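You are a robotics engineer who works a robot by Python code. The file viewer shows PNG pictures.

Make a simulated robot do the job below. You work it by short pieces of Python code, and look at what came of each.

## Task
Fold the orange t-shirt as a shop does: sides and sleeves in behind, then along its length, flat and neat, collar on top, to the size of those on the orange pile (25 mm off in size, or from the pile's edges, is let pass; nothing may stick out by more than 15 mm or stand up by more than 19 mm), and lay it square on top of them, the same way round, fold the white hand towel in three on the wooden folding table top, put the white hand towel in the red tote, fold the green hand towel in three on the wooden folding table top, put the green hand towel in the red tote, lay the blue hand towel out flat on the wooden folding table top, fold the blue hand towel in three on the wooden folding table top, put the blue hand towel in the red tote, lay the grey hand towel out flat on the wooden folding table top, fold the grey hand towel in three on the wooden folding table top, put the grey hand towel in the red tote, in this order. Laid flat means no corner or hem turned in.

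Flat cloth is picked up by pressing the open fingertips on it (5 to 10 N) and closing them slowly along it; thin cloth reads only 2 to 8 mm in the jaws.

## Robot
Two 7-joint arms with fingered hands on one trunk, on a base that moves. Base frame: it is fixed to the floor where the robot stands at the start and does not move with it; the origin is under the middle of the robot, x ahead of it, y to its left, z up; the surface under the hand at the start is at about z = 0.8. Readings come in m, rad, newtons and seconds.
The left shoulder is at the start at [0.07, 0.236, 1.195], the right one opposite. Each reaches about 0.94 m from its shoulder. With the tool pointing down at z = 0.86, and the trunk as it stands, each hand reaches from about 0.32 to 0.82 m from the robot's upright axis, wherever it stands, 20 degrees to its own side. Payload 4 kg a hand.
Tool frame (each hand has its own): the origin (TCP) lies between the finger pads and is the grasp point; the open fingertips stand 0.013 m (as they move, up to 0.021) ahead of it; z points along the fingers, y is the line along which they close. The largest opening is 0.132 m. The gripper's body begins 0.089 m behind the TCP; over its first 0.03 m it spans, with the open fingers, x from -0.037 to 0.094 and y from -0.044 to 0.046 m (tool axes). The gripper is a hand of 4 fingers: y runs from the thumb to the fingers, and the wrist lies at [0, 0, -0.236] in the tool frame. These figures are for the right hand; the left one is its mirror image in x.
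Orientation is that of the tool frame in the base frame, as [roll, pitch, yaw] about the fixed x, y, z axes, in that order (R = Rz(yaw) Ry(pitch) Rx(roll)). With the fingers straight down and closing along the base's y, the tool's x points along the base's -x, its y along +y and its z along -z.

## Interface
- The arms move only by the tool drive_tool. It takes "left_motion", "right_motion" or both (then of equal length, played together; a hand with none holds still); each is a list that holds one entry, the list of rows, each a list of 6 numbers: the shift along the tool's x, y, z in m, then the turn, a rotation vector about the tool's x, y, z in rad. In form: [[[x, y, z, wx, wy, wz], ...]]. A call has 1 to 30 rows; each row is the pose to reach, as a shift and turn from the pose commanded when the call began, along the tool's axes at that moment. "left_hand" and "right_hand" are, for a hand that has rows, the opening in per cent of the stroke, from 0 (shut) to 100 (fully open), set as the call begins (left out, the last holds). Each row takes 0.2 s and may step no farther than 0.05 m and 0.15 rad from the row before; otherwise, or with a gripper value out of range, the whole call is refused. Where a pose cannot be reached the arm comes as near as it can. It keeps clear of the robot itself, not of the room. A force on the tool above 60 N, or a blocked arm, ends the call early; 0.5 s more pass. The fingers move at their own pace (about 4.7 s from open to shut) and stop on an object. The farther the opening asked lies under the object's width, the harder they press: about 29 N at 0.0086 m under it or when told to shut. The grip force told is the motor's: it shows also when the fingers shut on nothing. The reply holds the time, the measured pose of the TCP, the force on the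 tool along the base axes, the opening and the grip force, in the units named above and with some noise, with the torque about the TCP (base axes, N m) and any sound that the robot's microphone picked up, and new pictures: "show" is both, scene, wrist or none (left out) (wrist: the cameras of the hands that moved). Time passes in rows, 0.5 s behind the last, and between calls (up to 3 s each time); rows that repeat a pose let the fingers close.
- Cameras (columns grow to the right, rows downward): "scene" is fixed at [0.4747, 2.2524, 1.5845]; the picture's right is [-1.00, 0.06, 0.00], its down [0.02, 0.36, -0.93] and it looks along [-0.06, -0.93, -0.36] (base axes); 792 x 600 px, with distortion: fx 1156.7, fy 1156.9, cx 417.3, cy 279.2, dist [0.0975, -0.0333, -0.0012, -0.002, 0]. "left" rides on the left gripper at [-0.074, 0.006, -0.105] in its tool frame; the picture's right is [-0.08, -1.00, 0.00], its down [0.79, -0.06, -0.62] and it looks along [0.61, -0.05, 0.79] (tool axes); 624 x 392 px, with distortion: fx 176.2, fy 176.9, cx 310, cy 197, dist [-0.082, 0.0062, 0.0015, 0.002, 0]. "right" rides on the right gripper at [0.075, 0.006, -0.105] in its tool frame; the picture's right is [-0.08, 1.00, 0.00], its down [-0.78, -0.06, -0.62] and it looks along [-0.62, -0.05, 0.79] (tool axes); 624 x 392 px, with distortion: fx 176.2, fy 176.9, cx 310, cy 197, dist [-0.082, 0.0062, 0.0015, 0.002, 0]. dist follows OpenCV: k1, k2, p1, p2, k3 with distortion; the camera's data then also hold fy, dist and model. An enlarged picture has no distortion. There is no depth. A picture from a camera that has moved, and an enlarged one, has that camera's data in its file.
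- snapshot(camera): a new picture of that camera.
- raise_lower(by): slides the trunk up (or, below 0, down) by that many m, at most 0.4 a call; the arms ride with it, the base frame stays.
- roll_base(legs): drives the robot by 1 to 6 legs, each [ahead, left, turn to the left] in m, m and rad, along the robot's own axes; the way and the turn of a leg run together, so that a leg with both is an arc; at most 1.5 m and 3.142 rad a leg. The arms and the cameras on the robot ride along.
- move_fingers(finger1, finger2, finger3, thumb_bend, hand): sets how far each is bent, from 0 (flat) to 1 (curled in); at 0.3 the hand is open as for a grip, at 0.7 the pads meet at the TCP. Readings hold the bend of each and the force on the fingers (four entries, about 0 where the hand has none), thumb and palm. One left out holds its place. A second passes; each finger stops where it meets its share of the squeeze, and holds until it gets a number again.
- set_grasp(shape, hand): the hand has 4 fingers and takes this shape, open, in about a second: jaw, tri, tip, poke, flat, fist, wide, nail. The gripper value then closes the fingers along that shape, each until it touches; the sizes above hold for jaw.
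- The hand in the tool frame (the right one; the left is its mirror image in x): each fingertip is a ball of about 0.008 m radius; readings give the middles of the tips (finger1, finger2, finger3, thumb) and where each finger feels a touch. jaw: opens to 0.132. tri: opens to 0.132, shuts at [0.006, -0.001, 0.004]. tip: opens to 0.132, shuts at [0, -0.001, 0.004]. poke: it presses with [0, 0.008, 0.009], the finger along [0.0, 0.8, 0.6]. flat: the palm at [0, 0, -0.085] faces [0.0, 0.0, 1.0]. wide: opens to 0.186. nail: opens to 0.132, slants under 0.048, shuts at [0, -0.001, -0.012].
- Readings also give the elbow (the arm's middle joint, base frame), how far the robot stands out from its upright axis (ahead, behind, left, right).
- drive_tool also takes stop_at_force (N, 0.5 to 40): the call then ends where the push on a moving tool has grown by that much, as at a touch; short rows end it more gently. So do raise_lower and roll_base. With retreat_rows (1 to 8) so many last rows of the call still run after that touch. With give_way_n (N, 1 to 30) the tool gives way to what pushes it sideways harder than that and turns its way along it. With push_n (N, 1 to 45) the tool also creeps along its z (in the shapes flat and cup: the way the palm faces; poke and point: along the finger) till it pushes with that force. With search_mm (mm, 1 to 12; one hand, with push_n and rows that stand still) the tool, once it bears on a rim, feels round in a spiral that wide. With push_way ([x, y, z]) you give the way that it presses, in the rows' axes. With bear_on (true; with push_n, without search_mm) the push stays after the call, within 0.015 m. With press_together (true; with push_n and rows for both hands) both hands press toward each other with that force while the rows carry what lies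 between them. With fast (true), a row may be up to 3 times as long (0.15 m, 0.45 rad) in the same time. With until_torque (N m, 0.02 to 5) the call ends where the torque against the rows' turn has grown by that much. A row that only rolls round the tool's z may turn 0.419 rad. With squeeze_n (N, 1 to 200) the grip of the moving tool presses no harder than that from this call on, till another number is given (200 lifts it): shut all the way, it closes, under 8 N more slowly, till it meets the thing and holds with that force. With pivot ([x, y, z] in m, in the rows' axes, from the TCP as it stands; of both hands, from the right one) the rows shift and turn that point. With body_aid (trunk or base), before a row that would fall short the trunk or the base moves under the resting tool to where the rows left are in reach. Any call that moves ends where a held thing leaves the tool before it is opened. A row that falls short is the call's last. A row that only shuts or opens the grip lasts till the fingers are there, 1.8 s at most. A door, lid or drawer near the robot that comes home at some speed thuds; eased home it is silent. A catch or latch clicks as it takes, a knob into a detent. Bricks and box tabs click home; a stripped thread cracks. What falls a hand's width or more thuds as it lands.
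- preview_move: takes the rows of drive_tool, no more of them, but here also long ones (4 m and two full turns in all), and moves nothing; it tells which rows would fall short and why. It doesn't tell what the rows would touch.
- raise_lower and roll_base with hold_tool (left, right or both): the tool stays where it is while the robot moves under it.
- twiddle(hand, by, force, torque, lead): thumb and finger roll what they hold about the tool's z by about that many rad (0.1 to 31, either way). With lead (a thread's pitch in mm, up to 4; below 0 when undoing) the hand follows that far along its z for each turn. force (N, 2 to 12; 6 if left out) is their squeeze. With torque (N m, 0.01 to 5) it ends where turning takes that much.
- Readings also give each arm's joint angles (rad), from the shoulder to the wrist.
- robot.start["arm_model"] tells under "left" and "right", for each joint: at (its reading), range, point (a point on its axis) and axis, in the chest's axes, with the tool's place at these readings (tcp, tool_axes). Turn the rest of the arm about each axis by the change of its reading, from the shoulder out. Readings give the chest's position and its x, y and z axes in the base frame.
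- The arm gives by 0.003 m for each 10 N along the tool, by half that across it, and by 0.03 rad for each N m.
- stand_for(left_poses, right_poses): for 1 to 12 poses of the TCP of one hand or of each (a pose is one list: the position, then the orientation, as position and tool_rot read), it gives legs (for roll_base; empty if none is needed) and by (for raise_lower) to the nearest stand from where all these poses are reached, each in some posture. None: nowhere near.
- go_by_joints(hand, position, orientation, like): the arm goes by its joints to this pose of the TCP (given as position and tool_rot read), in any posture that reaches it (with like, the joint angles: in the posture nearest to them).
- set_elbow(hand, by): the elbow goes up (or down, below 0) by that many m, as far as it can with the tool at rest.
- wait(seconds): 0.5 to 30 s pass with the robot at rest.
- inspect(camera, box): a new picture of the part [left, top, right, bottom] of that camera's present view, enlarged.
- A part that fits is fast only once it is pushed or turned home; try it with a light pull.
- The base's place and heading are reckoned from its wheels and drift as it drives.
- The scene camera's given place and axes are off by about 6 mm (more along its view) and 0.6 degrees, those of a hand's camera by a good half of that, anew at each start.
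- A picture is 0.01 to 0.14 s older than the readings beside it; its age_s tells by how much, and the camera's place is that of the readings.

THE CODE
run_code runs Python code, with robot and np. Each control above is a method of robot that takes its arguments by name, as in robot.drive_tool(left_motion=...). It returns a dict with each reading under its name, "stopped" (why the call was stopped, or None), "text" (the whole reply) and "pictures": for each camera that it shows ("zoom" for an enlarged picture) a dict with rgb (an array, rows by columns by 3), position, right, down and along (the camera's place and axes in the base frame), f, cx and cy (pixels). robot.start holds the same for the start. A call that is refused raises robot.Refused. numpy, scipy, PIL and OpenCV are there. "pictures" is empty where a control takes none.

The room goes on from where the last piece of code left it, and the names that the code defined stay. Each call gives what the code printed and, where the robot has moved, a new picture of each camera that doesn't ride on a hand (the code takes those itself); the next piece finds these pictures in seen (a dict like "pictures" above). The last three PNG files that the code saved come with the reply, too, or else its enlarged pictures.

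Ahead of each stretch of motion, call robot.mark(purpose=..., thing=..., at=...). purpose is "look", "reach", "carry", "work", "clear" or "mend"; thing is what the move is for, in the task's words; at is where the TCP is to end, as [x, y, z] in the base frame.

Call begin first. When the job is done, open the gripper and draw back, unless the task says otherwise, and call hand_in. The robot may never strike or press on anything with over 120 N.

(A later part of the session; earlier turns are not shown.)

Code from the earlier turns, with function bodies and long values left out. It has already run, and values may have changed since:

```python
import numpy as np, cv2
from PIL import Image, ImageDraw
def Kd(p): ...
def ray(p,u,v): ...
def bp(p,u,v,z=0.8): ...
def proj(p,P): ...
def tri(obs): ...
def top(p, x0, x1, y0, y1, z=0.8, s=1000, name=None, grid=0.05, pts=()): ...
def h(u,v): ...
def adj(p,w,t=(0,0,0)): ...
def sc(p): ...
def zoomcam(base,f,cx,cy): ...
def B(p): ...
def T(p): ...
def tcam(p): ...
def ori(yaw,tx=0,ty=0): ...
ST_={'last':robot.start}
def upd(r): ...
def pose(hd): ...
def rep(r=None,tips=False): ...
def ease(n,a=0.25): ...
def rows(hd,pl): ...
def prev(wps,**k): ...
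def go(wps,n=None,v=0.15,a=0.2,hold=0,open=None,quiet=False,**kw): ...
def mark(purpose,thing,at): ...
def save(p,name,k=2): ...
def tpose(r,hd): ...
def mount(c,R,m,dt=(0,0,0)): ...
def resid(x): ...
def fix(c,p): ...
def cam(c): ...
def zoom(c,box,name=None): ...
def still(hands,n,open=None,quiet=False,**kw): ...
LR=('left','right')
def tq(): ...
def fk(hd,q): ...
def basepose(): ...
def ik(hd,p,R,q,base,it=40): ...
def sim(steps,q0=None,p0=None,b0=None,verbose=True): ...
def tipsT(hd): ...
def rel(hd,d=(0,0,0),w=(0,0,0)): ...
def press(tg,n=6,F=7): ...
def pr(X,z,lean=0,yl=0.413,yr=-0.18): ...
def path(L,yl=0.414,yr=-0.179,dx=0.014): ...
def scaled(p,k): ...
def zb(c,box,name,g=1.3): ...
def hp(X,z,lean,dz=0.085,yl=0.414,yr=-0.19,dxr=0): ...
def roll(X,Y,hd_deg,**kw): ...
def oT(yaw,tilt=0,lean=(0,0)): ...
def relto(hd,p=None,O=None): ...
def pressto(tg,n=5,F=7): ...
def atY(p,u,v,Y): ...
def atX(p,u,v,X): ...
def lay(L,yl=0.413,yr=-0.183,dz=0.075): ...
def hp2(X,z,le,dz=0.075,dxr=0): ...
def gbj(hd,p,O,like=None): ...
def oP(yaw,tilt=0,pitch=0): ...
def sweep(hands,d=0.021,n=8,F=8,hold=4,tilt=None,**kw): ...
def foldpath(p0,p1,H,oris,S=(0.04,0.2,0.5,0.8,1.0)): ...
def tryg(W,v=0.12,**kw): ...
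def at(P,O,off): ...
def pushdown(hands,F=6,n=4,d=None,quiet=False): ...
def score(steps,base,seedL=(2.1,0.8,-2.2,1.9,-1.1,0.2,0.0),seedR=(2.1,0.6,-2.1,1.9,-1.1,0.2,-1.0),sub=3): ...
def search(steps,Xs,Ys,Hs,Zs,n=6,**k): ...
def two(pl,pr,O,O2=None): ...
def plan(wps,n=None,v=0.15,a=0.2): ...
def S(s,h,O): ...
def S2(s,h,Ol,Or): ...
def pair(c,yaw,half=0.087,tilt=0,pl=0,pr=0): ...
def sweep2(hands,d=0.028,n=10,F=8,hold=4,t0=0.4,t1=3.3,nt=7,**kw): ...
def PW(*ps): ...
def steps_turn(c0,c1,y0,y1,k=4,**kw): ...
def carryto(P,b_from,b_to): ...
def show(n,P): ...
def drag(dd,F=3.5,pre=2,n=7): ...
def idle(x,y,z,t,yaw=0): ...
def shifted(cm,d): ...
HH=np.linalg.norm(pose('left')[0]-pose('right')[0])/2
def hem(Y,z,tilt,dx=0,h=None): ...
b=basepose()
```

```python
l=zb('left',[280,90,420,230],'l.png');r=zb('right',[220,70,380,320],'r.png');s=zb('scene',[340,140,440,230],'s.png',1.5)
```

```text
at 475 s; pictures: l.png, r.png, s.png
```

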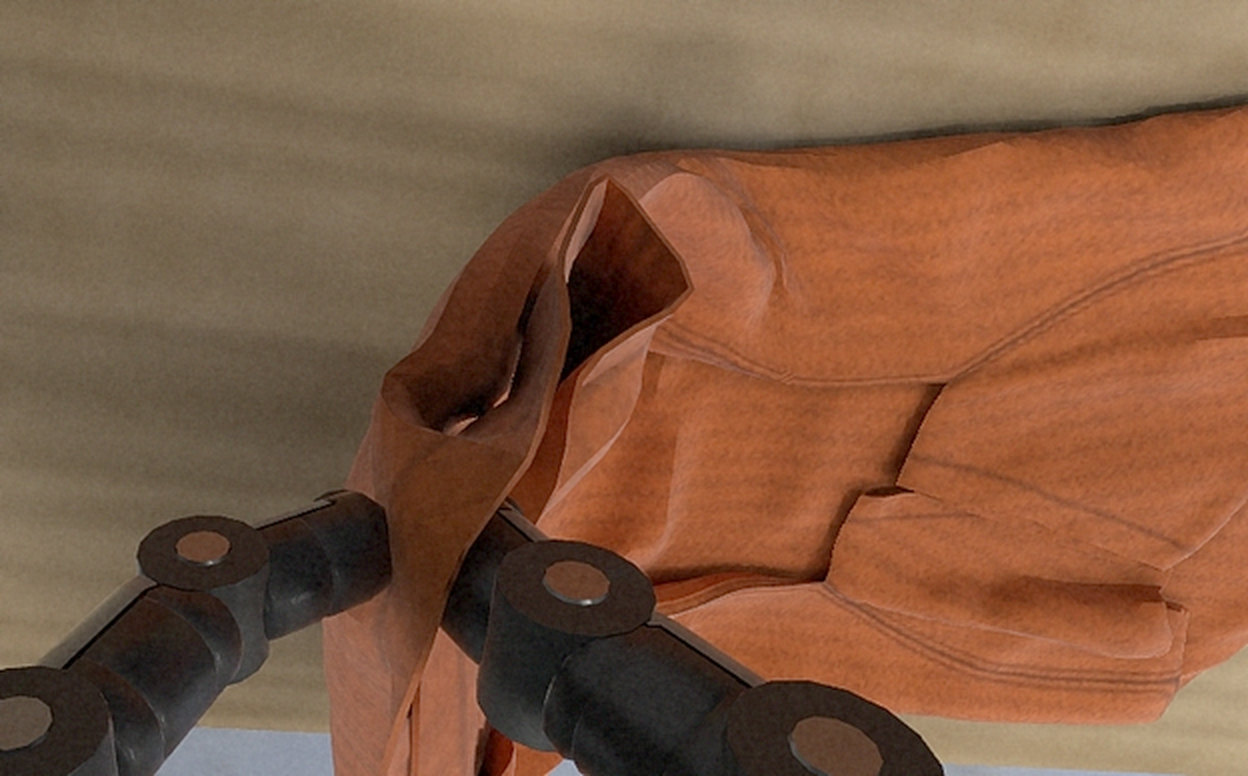

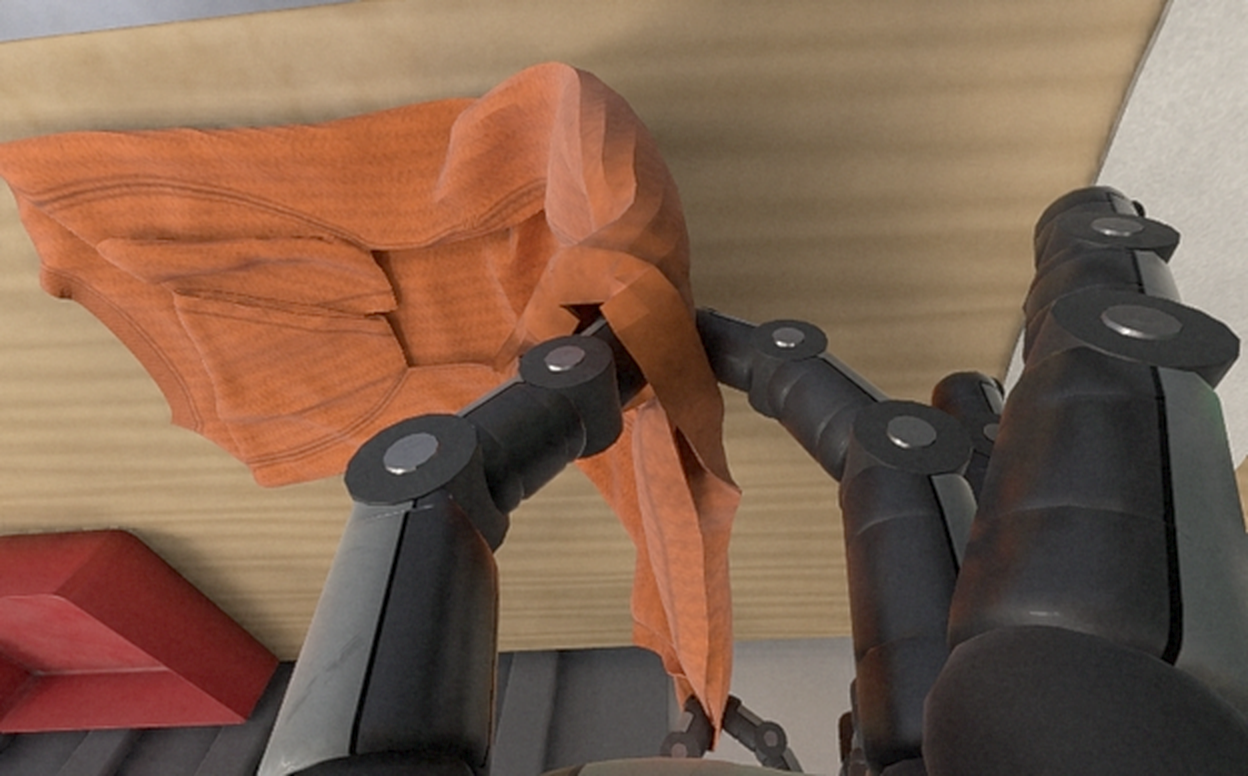

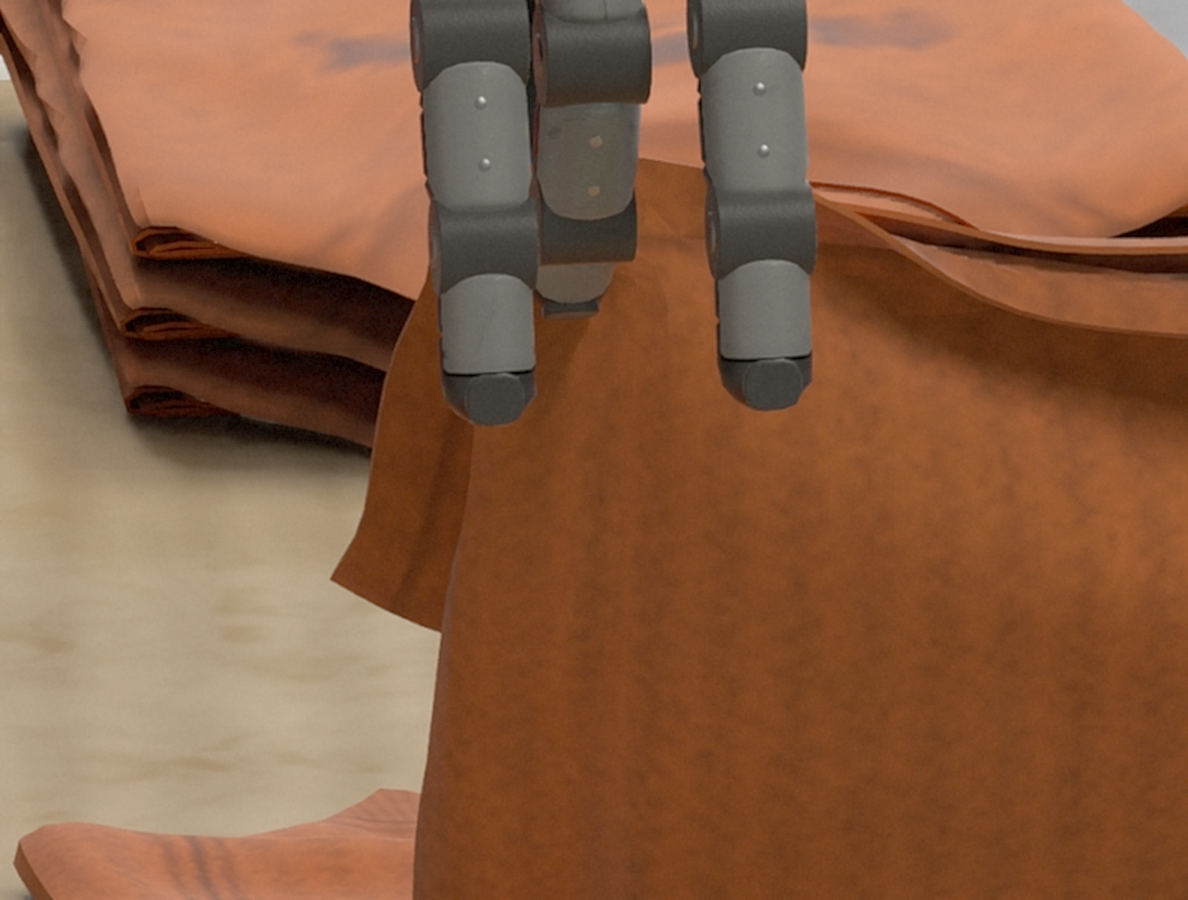

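```python
mark('mend','orange t-shirt',(0.293,0.465,0.825))
Wl=PW(hem(0.37,0.99,2),hem(0.43,0.90,4),hem(0.468,0.828,4))
prev(Wl)
prev(PW(hem(0.37,0.99,2),hem(0.43,0.90,4),hem(0.468,0.828,4),hem(0.52,0.828,-8)))
```

```text
right hand would fall short: row 9, 10, 11, 12 (row 9: the arm would meet the robot's body; short by 0.006 m and 0.0 rad; the last pose is in reach with the trunk moved by 0.05 m; with body_aid the robot looks for a place from which the rows are in reach)
left fingertips at the last pose, as now bent (base frame): [[0.38, 0.589, 0.818], [0.364, 0.521, 0.823], [0.335, 0.584, 0.819], [0.365, 0.503, 0.824]]
right fingertips at the last pose, as now bent (base frame): [[0.104, 0.559, 0.821], [0.134, 0.485, 0.822], [0.15, 0.555, 0.818], [0.135, 0.468, 0.824]]
right hand would fall short: row 9, 10, 11, 14 (row 9: the arm would meet the robot's body; short by 0.007 m and 0.0 rad; the last pose is in reach with the trunk moved by 0.05 m; with body_aid the robot looks for a place from which the rows are in reach)
left fingertips at the last pose, as now bent (base frame): [[0.376, 0.641, 0.835], [0.359, 0.573, 0.825], [0.33, 0.636, 0.835], [0.36, 0.556, 0.823]]
right fingertips at the last pose, as now bent (base frame): [[0.099, 0.61, 0.839], [0.129, 0.538, 0.824], [0.146, 0.607, 0.834], [0.131, 0.52, 0.823]]
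at 475 s; pictures: scene
```

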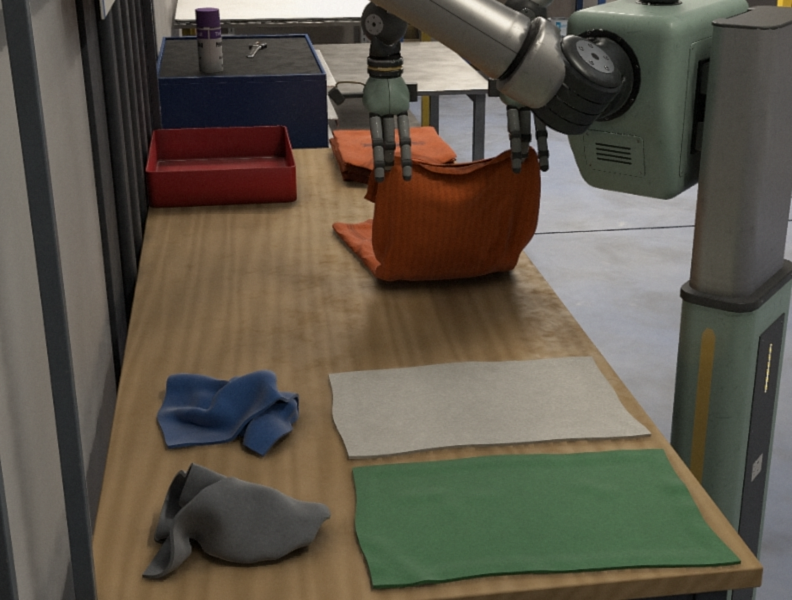

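```python
b=basepose()
roll(b[0]-0.0,b[1]+0.07,b[2])
Wl=PW(hem(0.40,0.97,2),hem(0.44,0.895,4),hem(0.472,0.828,4))
tryg(Wl,v=0.12)
l=zb('left',None,'l.png');r=zb('right',None,'r.png');s=zb('scene',[300,180,600,380],'s.png',1.2)
```

```text
t 477.0 stopped None base [-0.0772, 0.5939, -0.677] chest z 1.2531
  left [0.4095 0.385  1.0618] z [ 0. -0. -1.] y [ 0.  1. -0.] F [-0.2 -0.2 -0.2] w 0.0004 g 29.2 ff [0.1, 0.0, 0.0, 0.0, 0.0, 0.1] q [ 2.23  0.56 -2.    2.05 -1.26  0.45 -0.94] elb [0.48 0.66 1.43]
  right [0.1766 0.3744 1.0616] z [ 0.   -0.01 -1.  ] y [ 0.    1.   -0.01] F [ 0.3  0.4 -0.3] w 0.0013 g 29.0 ff [0.1, 0.1, 0.1, 0.1, 0.1, 0.1] q [ 2.2   0.28 -1.66  2.38 -1.18  0.46  1.4 ] elb [0.02 0.14 1.45]
base now [ -0.023   0.598 -44.039   1.253]
t 480.9 stopped None base [-0.0771, 0.5935, -0.677] chest z 1.2497
  left [0.41   0.4772 0.8277] z [ 0.   -0.07 -1.  ] y [-0.    1.   -0.07] F [0.1 0.2 0.9] w 0.0004 g 29.4 ff [0.0, 0.1, 0.0, 0.1, 0.0, 0.0] q [ 1.72  0.82 -2.16  2.21 -1.05 -0.24 -1.08] elb [0.54 0.72 1.27]
  right [0.1769 0.4646 0.8282] z [ 0.   -0.07 -1.  ] y [-0.    1.   -0.07] F [ 0.4  0.8 -0.3] w 0.0013 g 29.2 ff [0.0, 0.1, 0.0, 0.1, 0.0, 0.1] q [ 1.69 -0.26 -2.03  2.16 -1.16 -0.17  1.6 ] elb [0.18 0.24 1.27]
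at 482 s; pictures: scene, l.png, r.png, s.png
```

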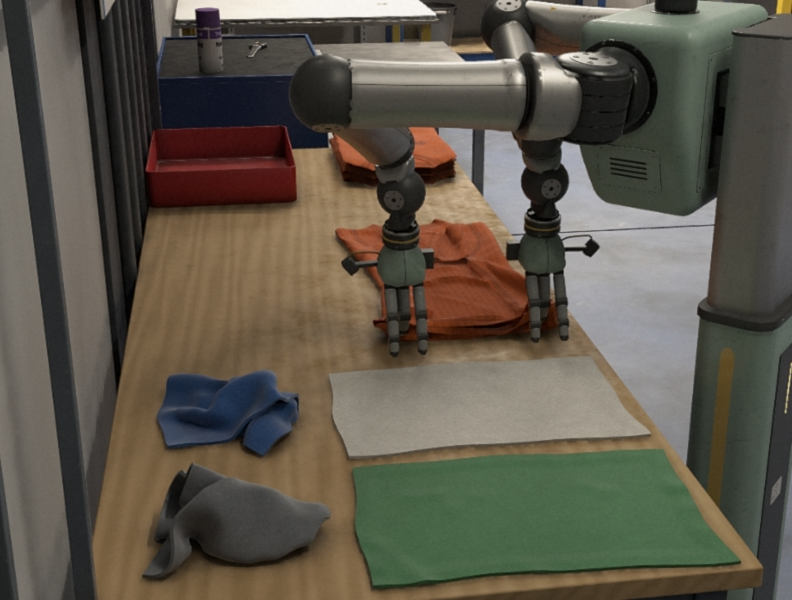

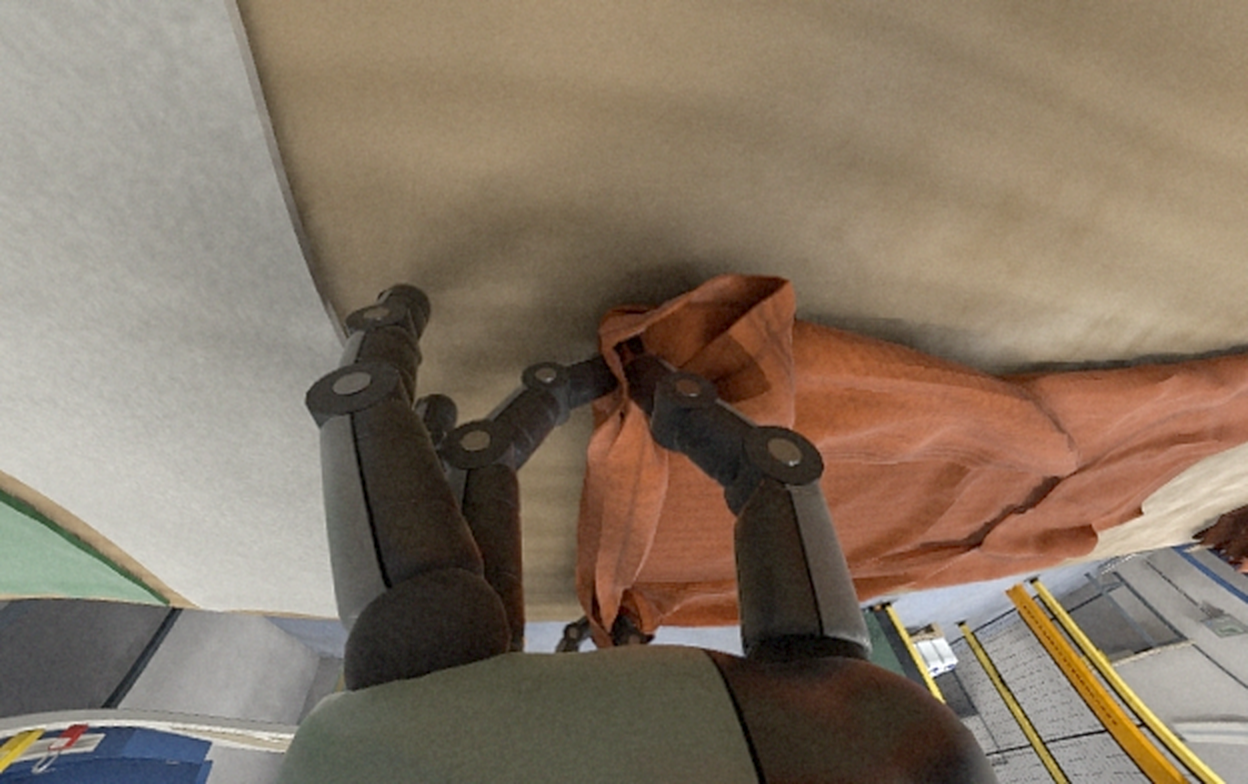

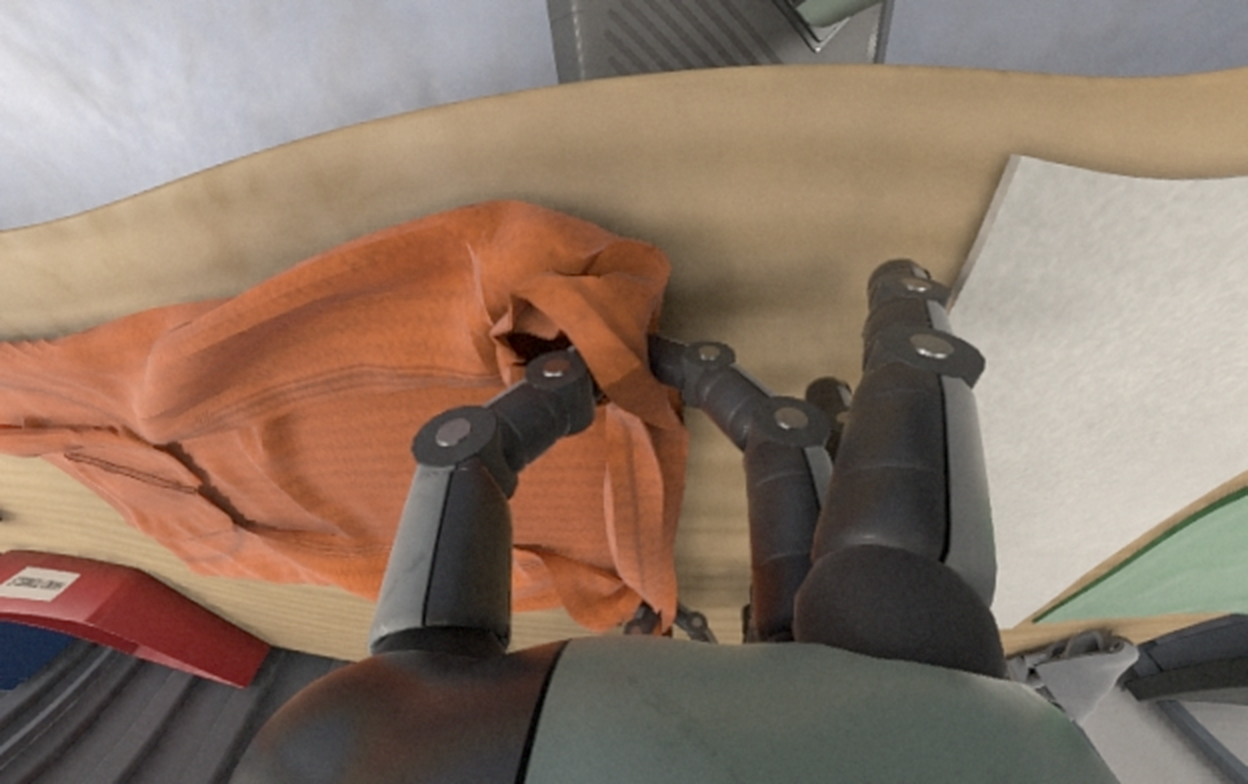

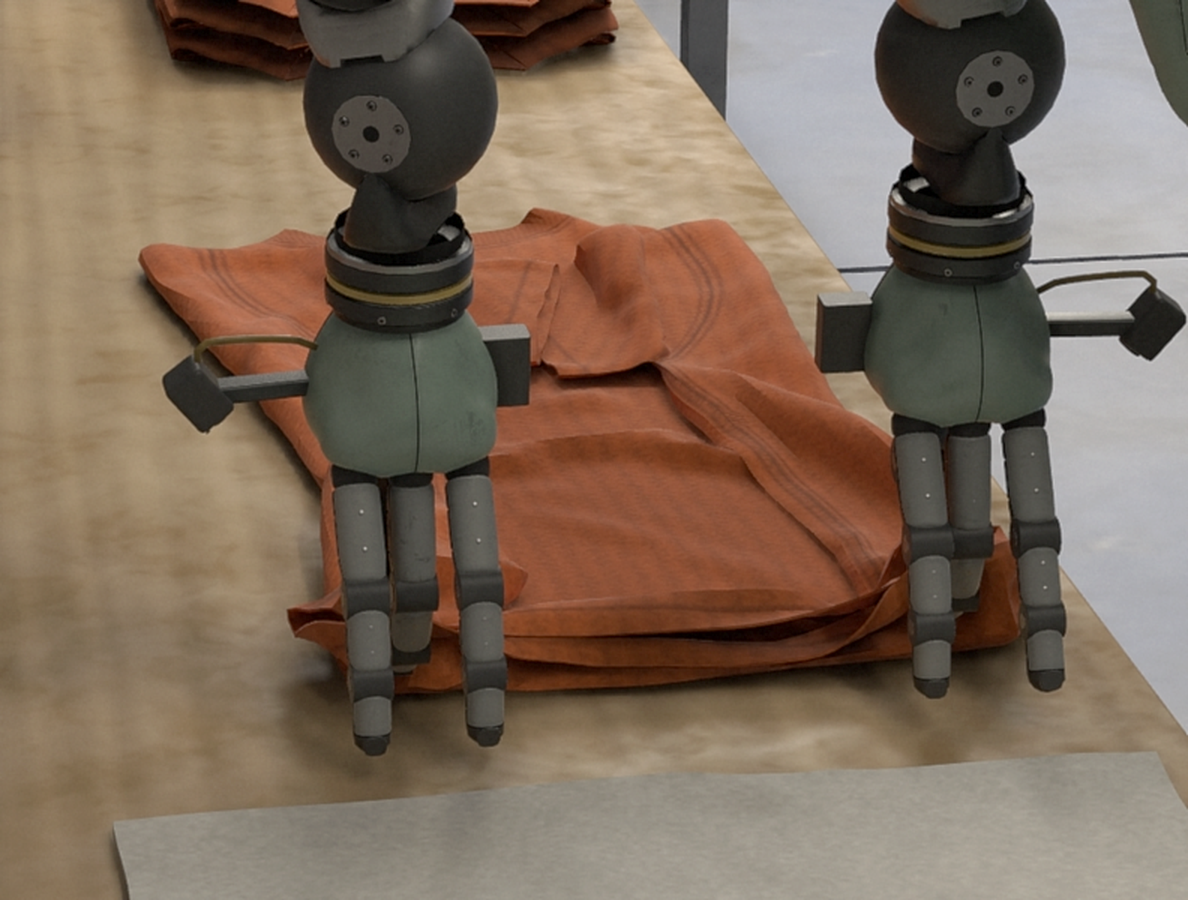

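```python
Wa=PW(hem(0.505,0.822,0))
Wb=PW(hem(0.54,0.822,-6),hem(0.565,0.826,-12))
prev(PW(hem(0.505,0.822,0),hem(0.54,0.822,-6),hem(0.565,0.826,-12),hem(0.55,0.88,-10),hem(0.45,0.96,-4)))
```

```text
every row is in reach
left fingertips at the last pose, as now bent (base frame): [[0.382, 0.571, 0.962], [0.365, 0.503, 0.957], [0.336, 0.567, 0.963], [0.366, 0.485, 0.956]]
right fingertips at the last pose, as now bent (base frame): [[0.105, 0.542, 0.965], [0.135, 0.469, 0.955], [0.152, 0.539, 0.961], [0.137, 0.451, 0.955]]
at 482 s; pictures: scene
```

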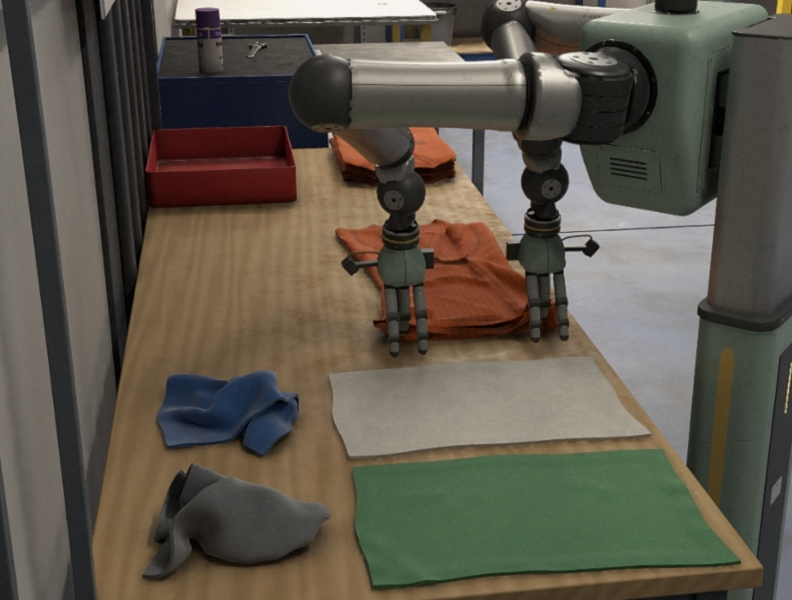

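```python
mark('mend','orange t-shirt',(0.293,0.565,0.826))
go(Wa,v=0.06,quiet=True)
go(Wb,n=6,open=36,quiet=True)
mark('mend','orange t-shirt',(0.293,0.45,0.96))
tryg(PW(hem(0.555,0.88,-10),hem(0.45,0.96,-4)),v=0.18)
l=zb('left',None,'l.png');r=zb('right',None,'r.png');s=zb('scene',[300,180,600,380],'s.png',1.2)
```

```text
t 487.8 stopped None base [-0.0771, 0.5935, -0.677] chest z 1.253
  left [0.4095 0.4551 0.9591] z [-0.    0.07 -1.  ] y [0.   1.   0.07] F [ 0.2 -0.   1.1] w 0.0471 g 0.0 ff [0.0, 0.0, 0.0, 0.0, 0.0, 0.1] q [ 2.    0.69 -2.04  2.2  -1.29  0.21 -0.92] elb [0.52 0.68 1.36]
  right [0.1771 0.4431 0.96  ] z [-0.    0.07 -1.  ] y [0.   1.   0.07] F [-0.4  0.5 -0.1] w 0.0482 g 0.1 ff [0.0, 0.1, 0.0, 0.0, 0.0, 0.0] q [ 1.84  0.07 -1.69  2.35 -1.23  0.13  1.53] elb [0.11 0.15 1.34]
at 488 s; pictures: scene, l.png, r.png, s.png
```

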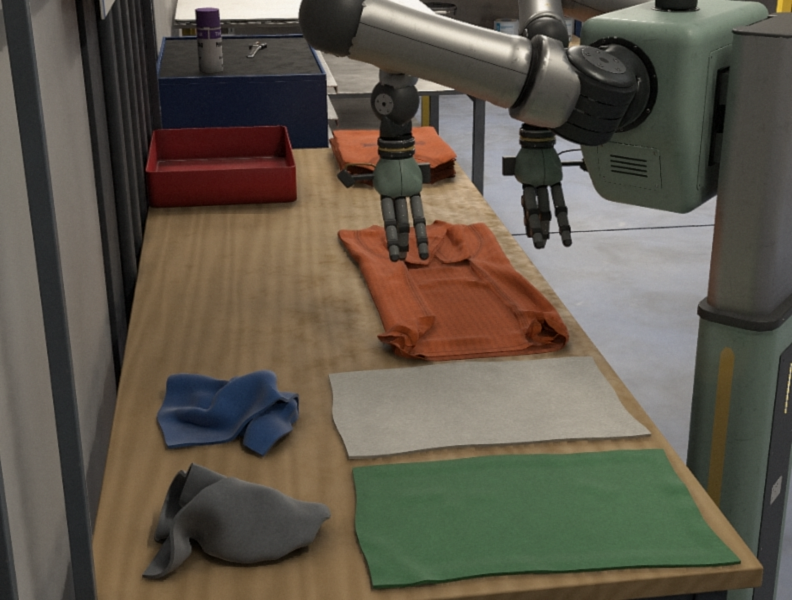

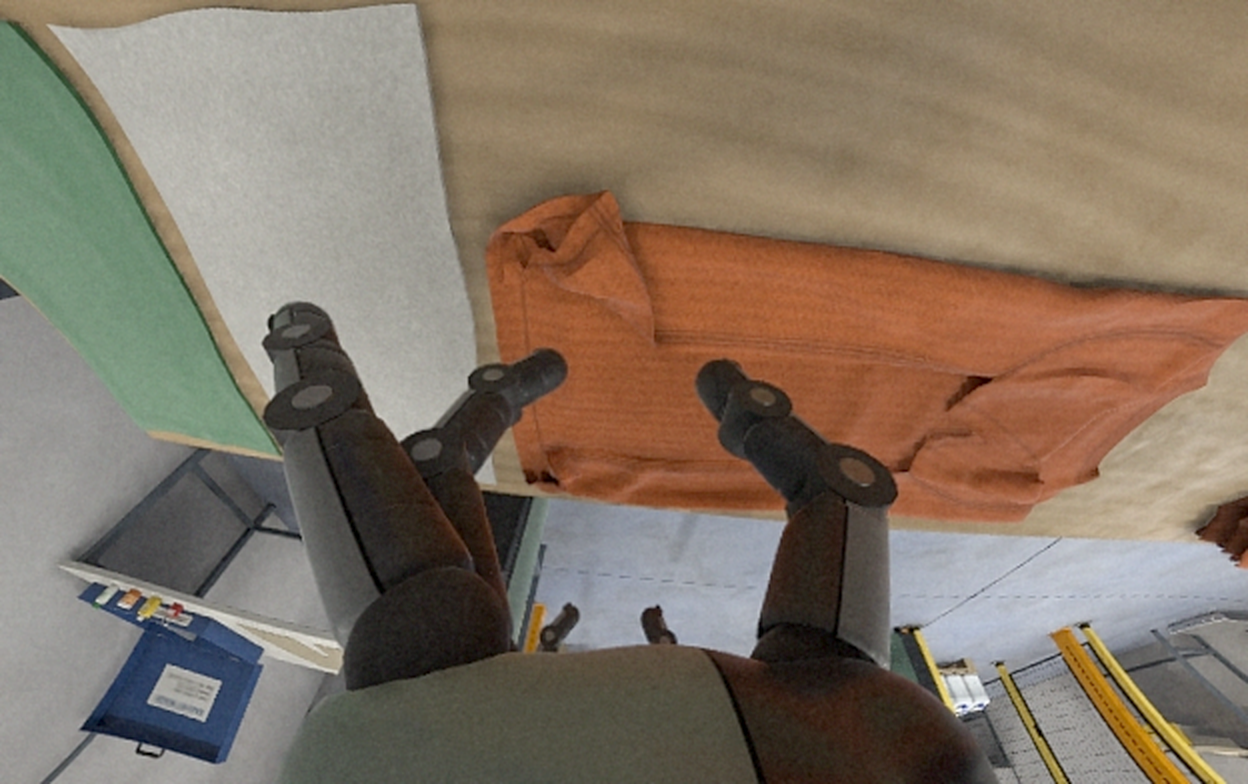

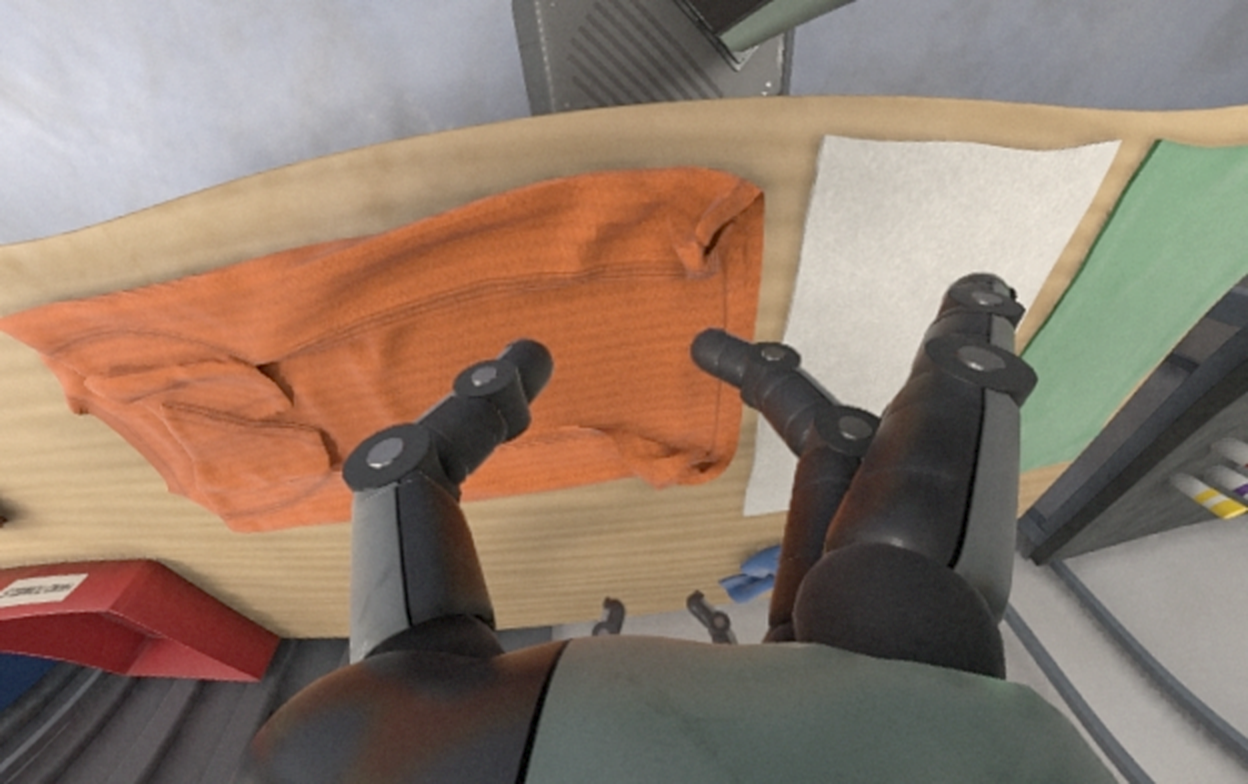

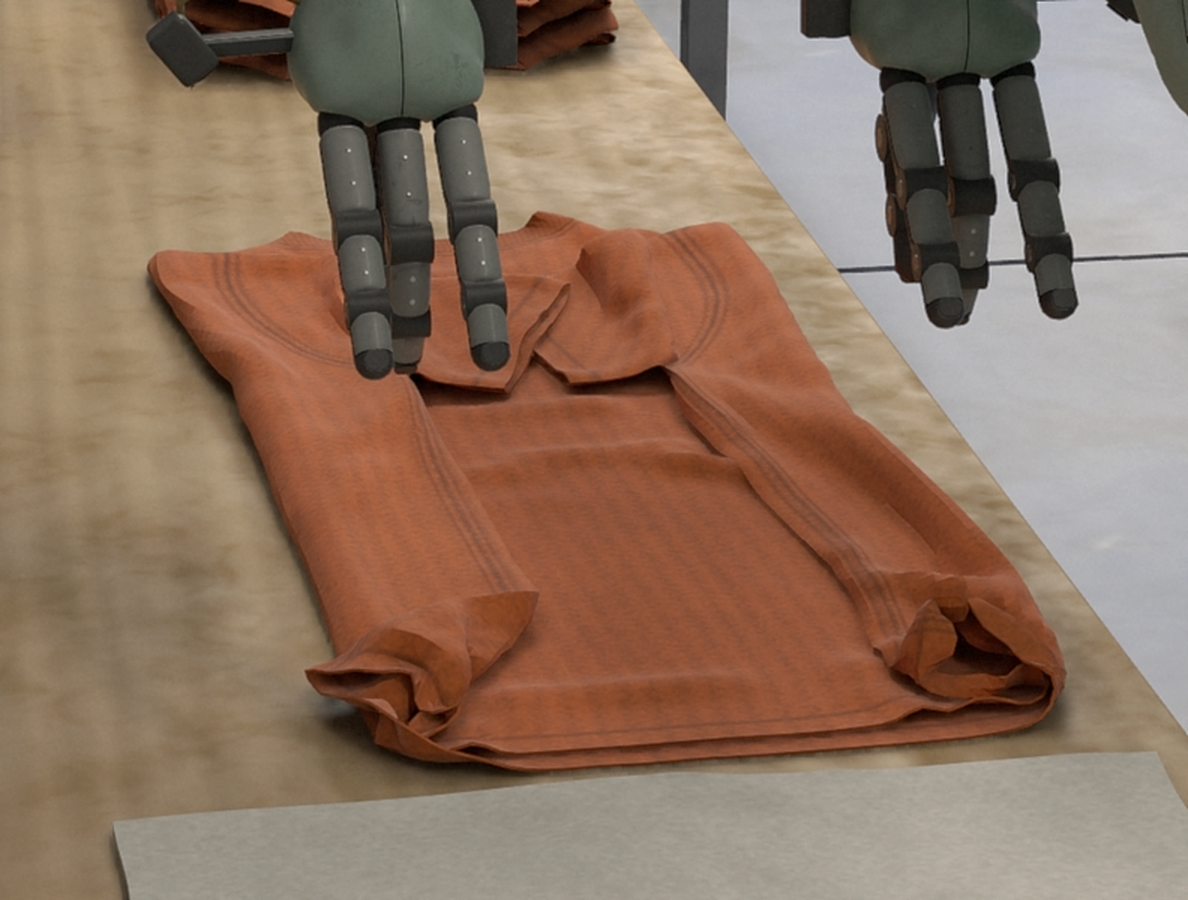

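```python
l=zb('left',[225,80,400,200],'l.png');r=zb('right',[280,70,400,160],'r.png')
la=zoom('left',[230,80,624,300]);ra=zoom('right',[0,70,400,280])
top(la,0.10,0.50,-0.22,0.62,0.808,1450,'tl.png',0.02);top(ra,0.10,0.50,-0.22,0.62,0.808,1450,'tr.png',0.02)
Image.fromarray(np.vstack([np.array(Image.open('tl.png')),np.array(Image.open('tr.png'))])).save('tt.png')
l=zb('left',[225,80,350,190],'l.png');r=zb('right',[280,70,400,160],'r.png')
```

```text
at 488 s; pictures: tt.png, l.png, r.png
```

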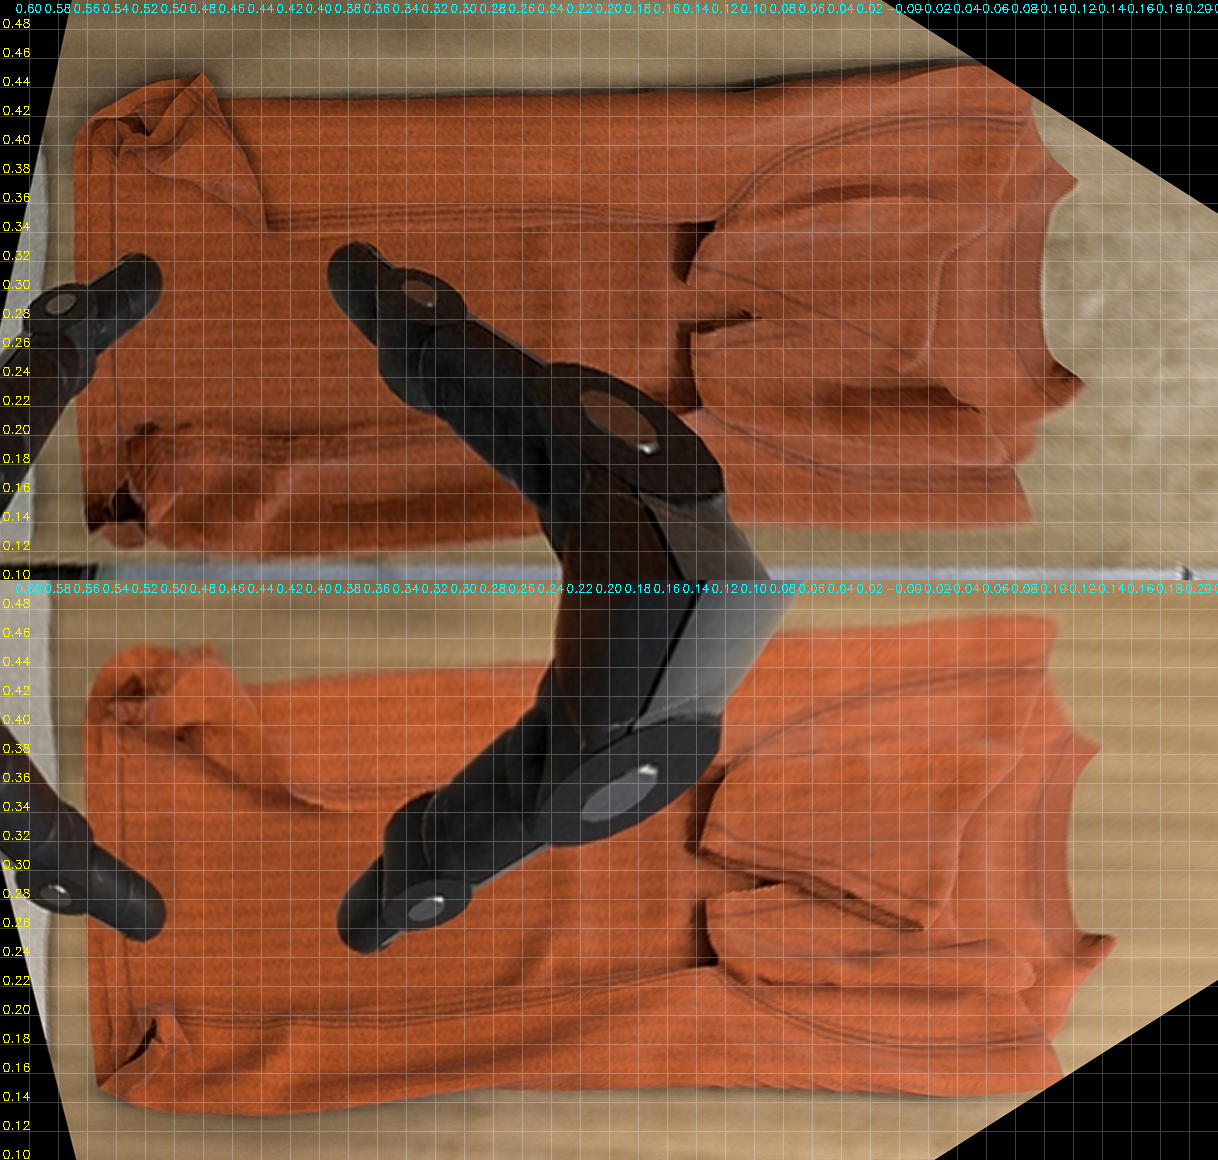

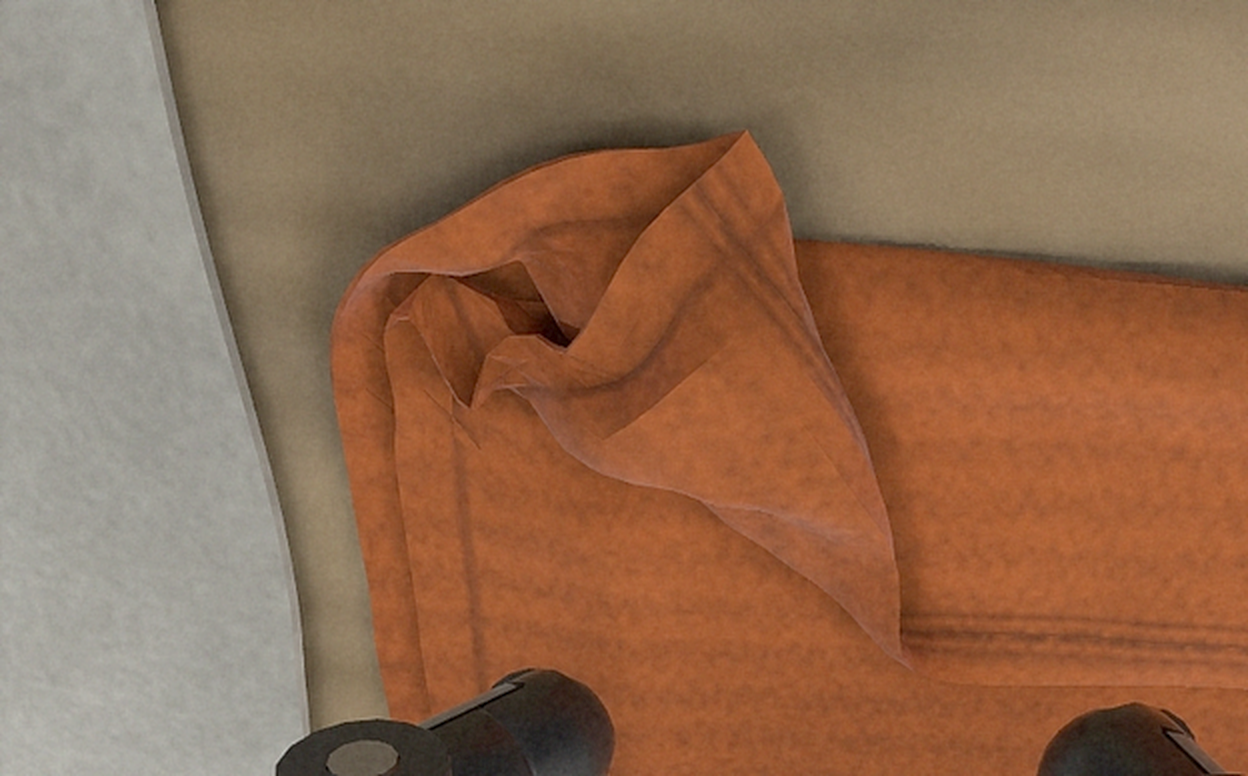

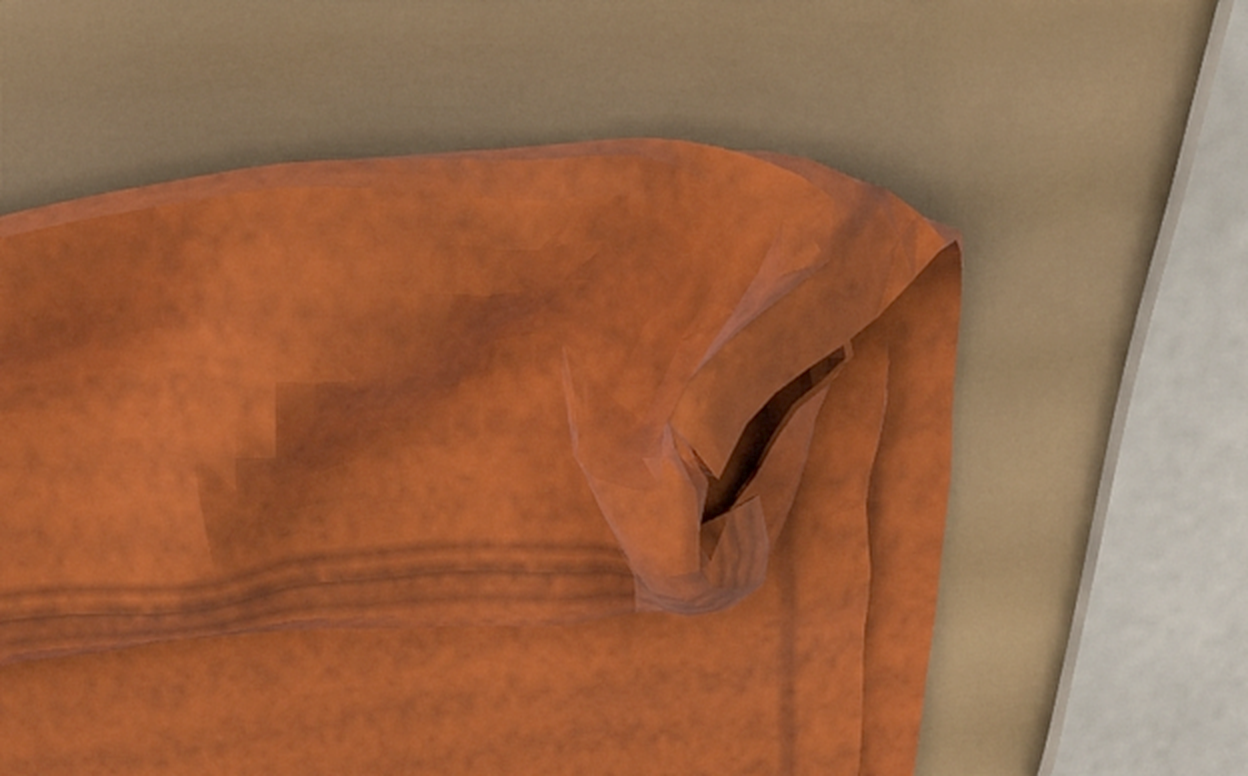

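```python
qL=ST_['last']['left_joint angles'];qR=ST_['last']['right_joint angles']
OL=oP(-15,0);OR_=oP(10,0)
steps=[two((0.30,0.025,0.93),(0.15,0.0,0.96),OL,OR_),two((0.293,0.025,0.815),(0.15,0.0,0.94),OL,OR_),two((0.49,0.03,0.96),(0.27,0.05,0.9),OL,OR_),two((0.49,0.03,0.96),(0.275,0.05,0.815),OL,OR_),two((0.49,0.03,0.96),(0.37,0.05,0.83),OL,OR_),two((0.40,0.04,0.95),(0.2,0.03,0.95),OL,OR_),two((0.262,0.06,0.825),(0.13,0.03,0.96),OL,OR_)]
res=search(steps,[-0.2,-0.12,-0.05],[0.1,0.2,0.3,0.4],[-45,-30,-15],[1.25],n=6,seedL=qL,seedR=qR,sub=1)
```

```text
[0.    0.185 0.122] (-0.05, 0.4, -45, 1.25) {'left': [1.7, 0.1, -2.1, 1.6, -1.1, 0.1, -1.0], 'right': [2.0, 0.6, -1.9, 2.3, -1.3, 0.2, 0.7]}
[0.    0.157 0.122] (-0.12, 0.2, -30, 1.25) {'left': [1.7, 0.3, -2.1, 2.0, -1.0, -0.1, -1.2], 'right': [1.9, 0.2, -1.8, 2.3, -1.2, 0.1, 1.4]}
[0.    0.148 0.122] (-0.12, 0.3, -30, 1.25) {'left': [1.7, 0.1, -2.1, 1.7, -1.1, 0.1, -1.3], 'right': [1.9, 0.5, -1.9, 2.4, -1.3, 0.1, 1.1]}
[0.    0.124 0.122] (-0.05, 0.3, -45, 1.25) {'left': [1.7, 0.2, -2.1, 2.0, -1.0, -0.1, -0.9], 'right': [1.9, 0.3, -1.8, 2.4, -1.2, 0.1, 1.1]}
[0.    0.117 0.122] (-0.12, 0.1, -15, 1.25) {'left': [1.7, 0.3, -2.1, 2.1, -1.0, -0.1, -1.4], 'right': [1.9, 0.1, -1.7, 2.4, -1.2, 0.1, 1.9]}
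[0.    0.104 0.122] (-0.2, 0.1, -15, 1.25) {'left': [1.7, 0.3, -2.1, 1.8, -1.1, -0.0, -1.7], 'right': [1.9, 0.1, -1.8, 2.1, -1.3, 0.2, 1.6]}
at 488 s; pictures: none, as the robot has not moved
```

```python
mark('mend','orange t-shirt',(0.295,0.025,0.90))
roll(-0.07,0.37,-44)
tryg(PW(two((0.30,0.03,0.91),(0.15,0.03,0.97),OL,OR_)),v=0.18,open=26)
l=zb('left',None,'l.png');r=zb('right',None,'r.png')
top(cam('right'),0.10,0.50,-0.20,0.30,0.81,2200,'tr.png',0.02)
```

```text
t 490.1 stopped None base [-0.1058, 0.3563, -0.676] chest z 1.2529
  left [0.362  0.2185 0.9589] z [-0.    0.08 -1.  ] y [0.   1.   0.08] F [0.4 0.3 0.2] w 0.0471 g 0.1 ff [0.1, 0.1, 0.0, 0.0, 0.1, 0.0] q [ 2.    0.69 -2.04  2.2  -1.29  0.21 -0.93] elb [0.47 0.44 1.36]
  right [0.1294 0.207  0.9599] z [-0.    0.07 -1.  ] y [0.   1.   0.07] F [ 0.4  0.6 -0.1] w 0.0482 g 0.1 ff [0.0, 0.1, 0.0, 0.0, 0.0, 0.1] q [ 1.84  0.06 -1.69  2.35 -1.24  0.13  1.53] elb [ 0.06 -0.08  1.34]
base now [ -0.073   0.364 -43.982   1.253]
t 492.1 stopped None base [-0.1057, 0.3564, -0.676] chest z 1.2534
  left [0.2999 0.03   0.9102] z [ 0.  0. -1.] y [0.26 0.97 0.  ] F [0.  0.3 0.7] w 0.0343 g 0.1 ff [0.1, 0.0, 0.0, 0.0, 0.1, 0.1] q [ 1.82  0.18 -1.99  1.69 -1.17  0.19 -1.13] elb [0.41 0.27 1.33]
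  right [0.1491 0.0297 0.9706] z [-0.  0. -1.] y [-0.17  0.98  0.  ] F [ 0.5  0.9 -0.1] w 0.0341 g 0.2 ff [0.1, 0.1, 0.0, 0.0, 0.0, 0.0] q [ 1.98  0.44 -1.92  2.23 -1.22  0.2   0.81] elb [-0.05 -0.15  1.37]
at 492 s; pictures: scene, l.png, r.png, tr.png
```

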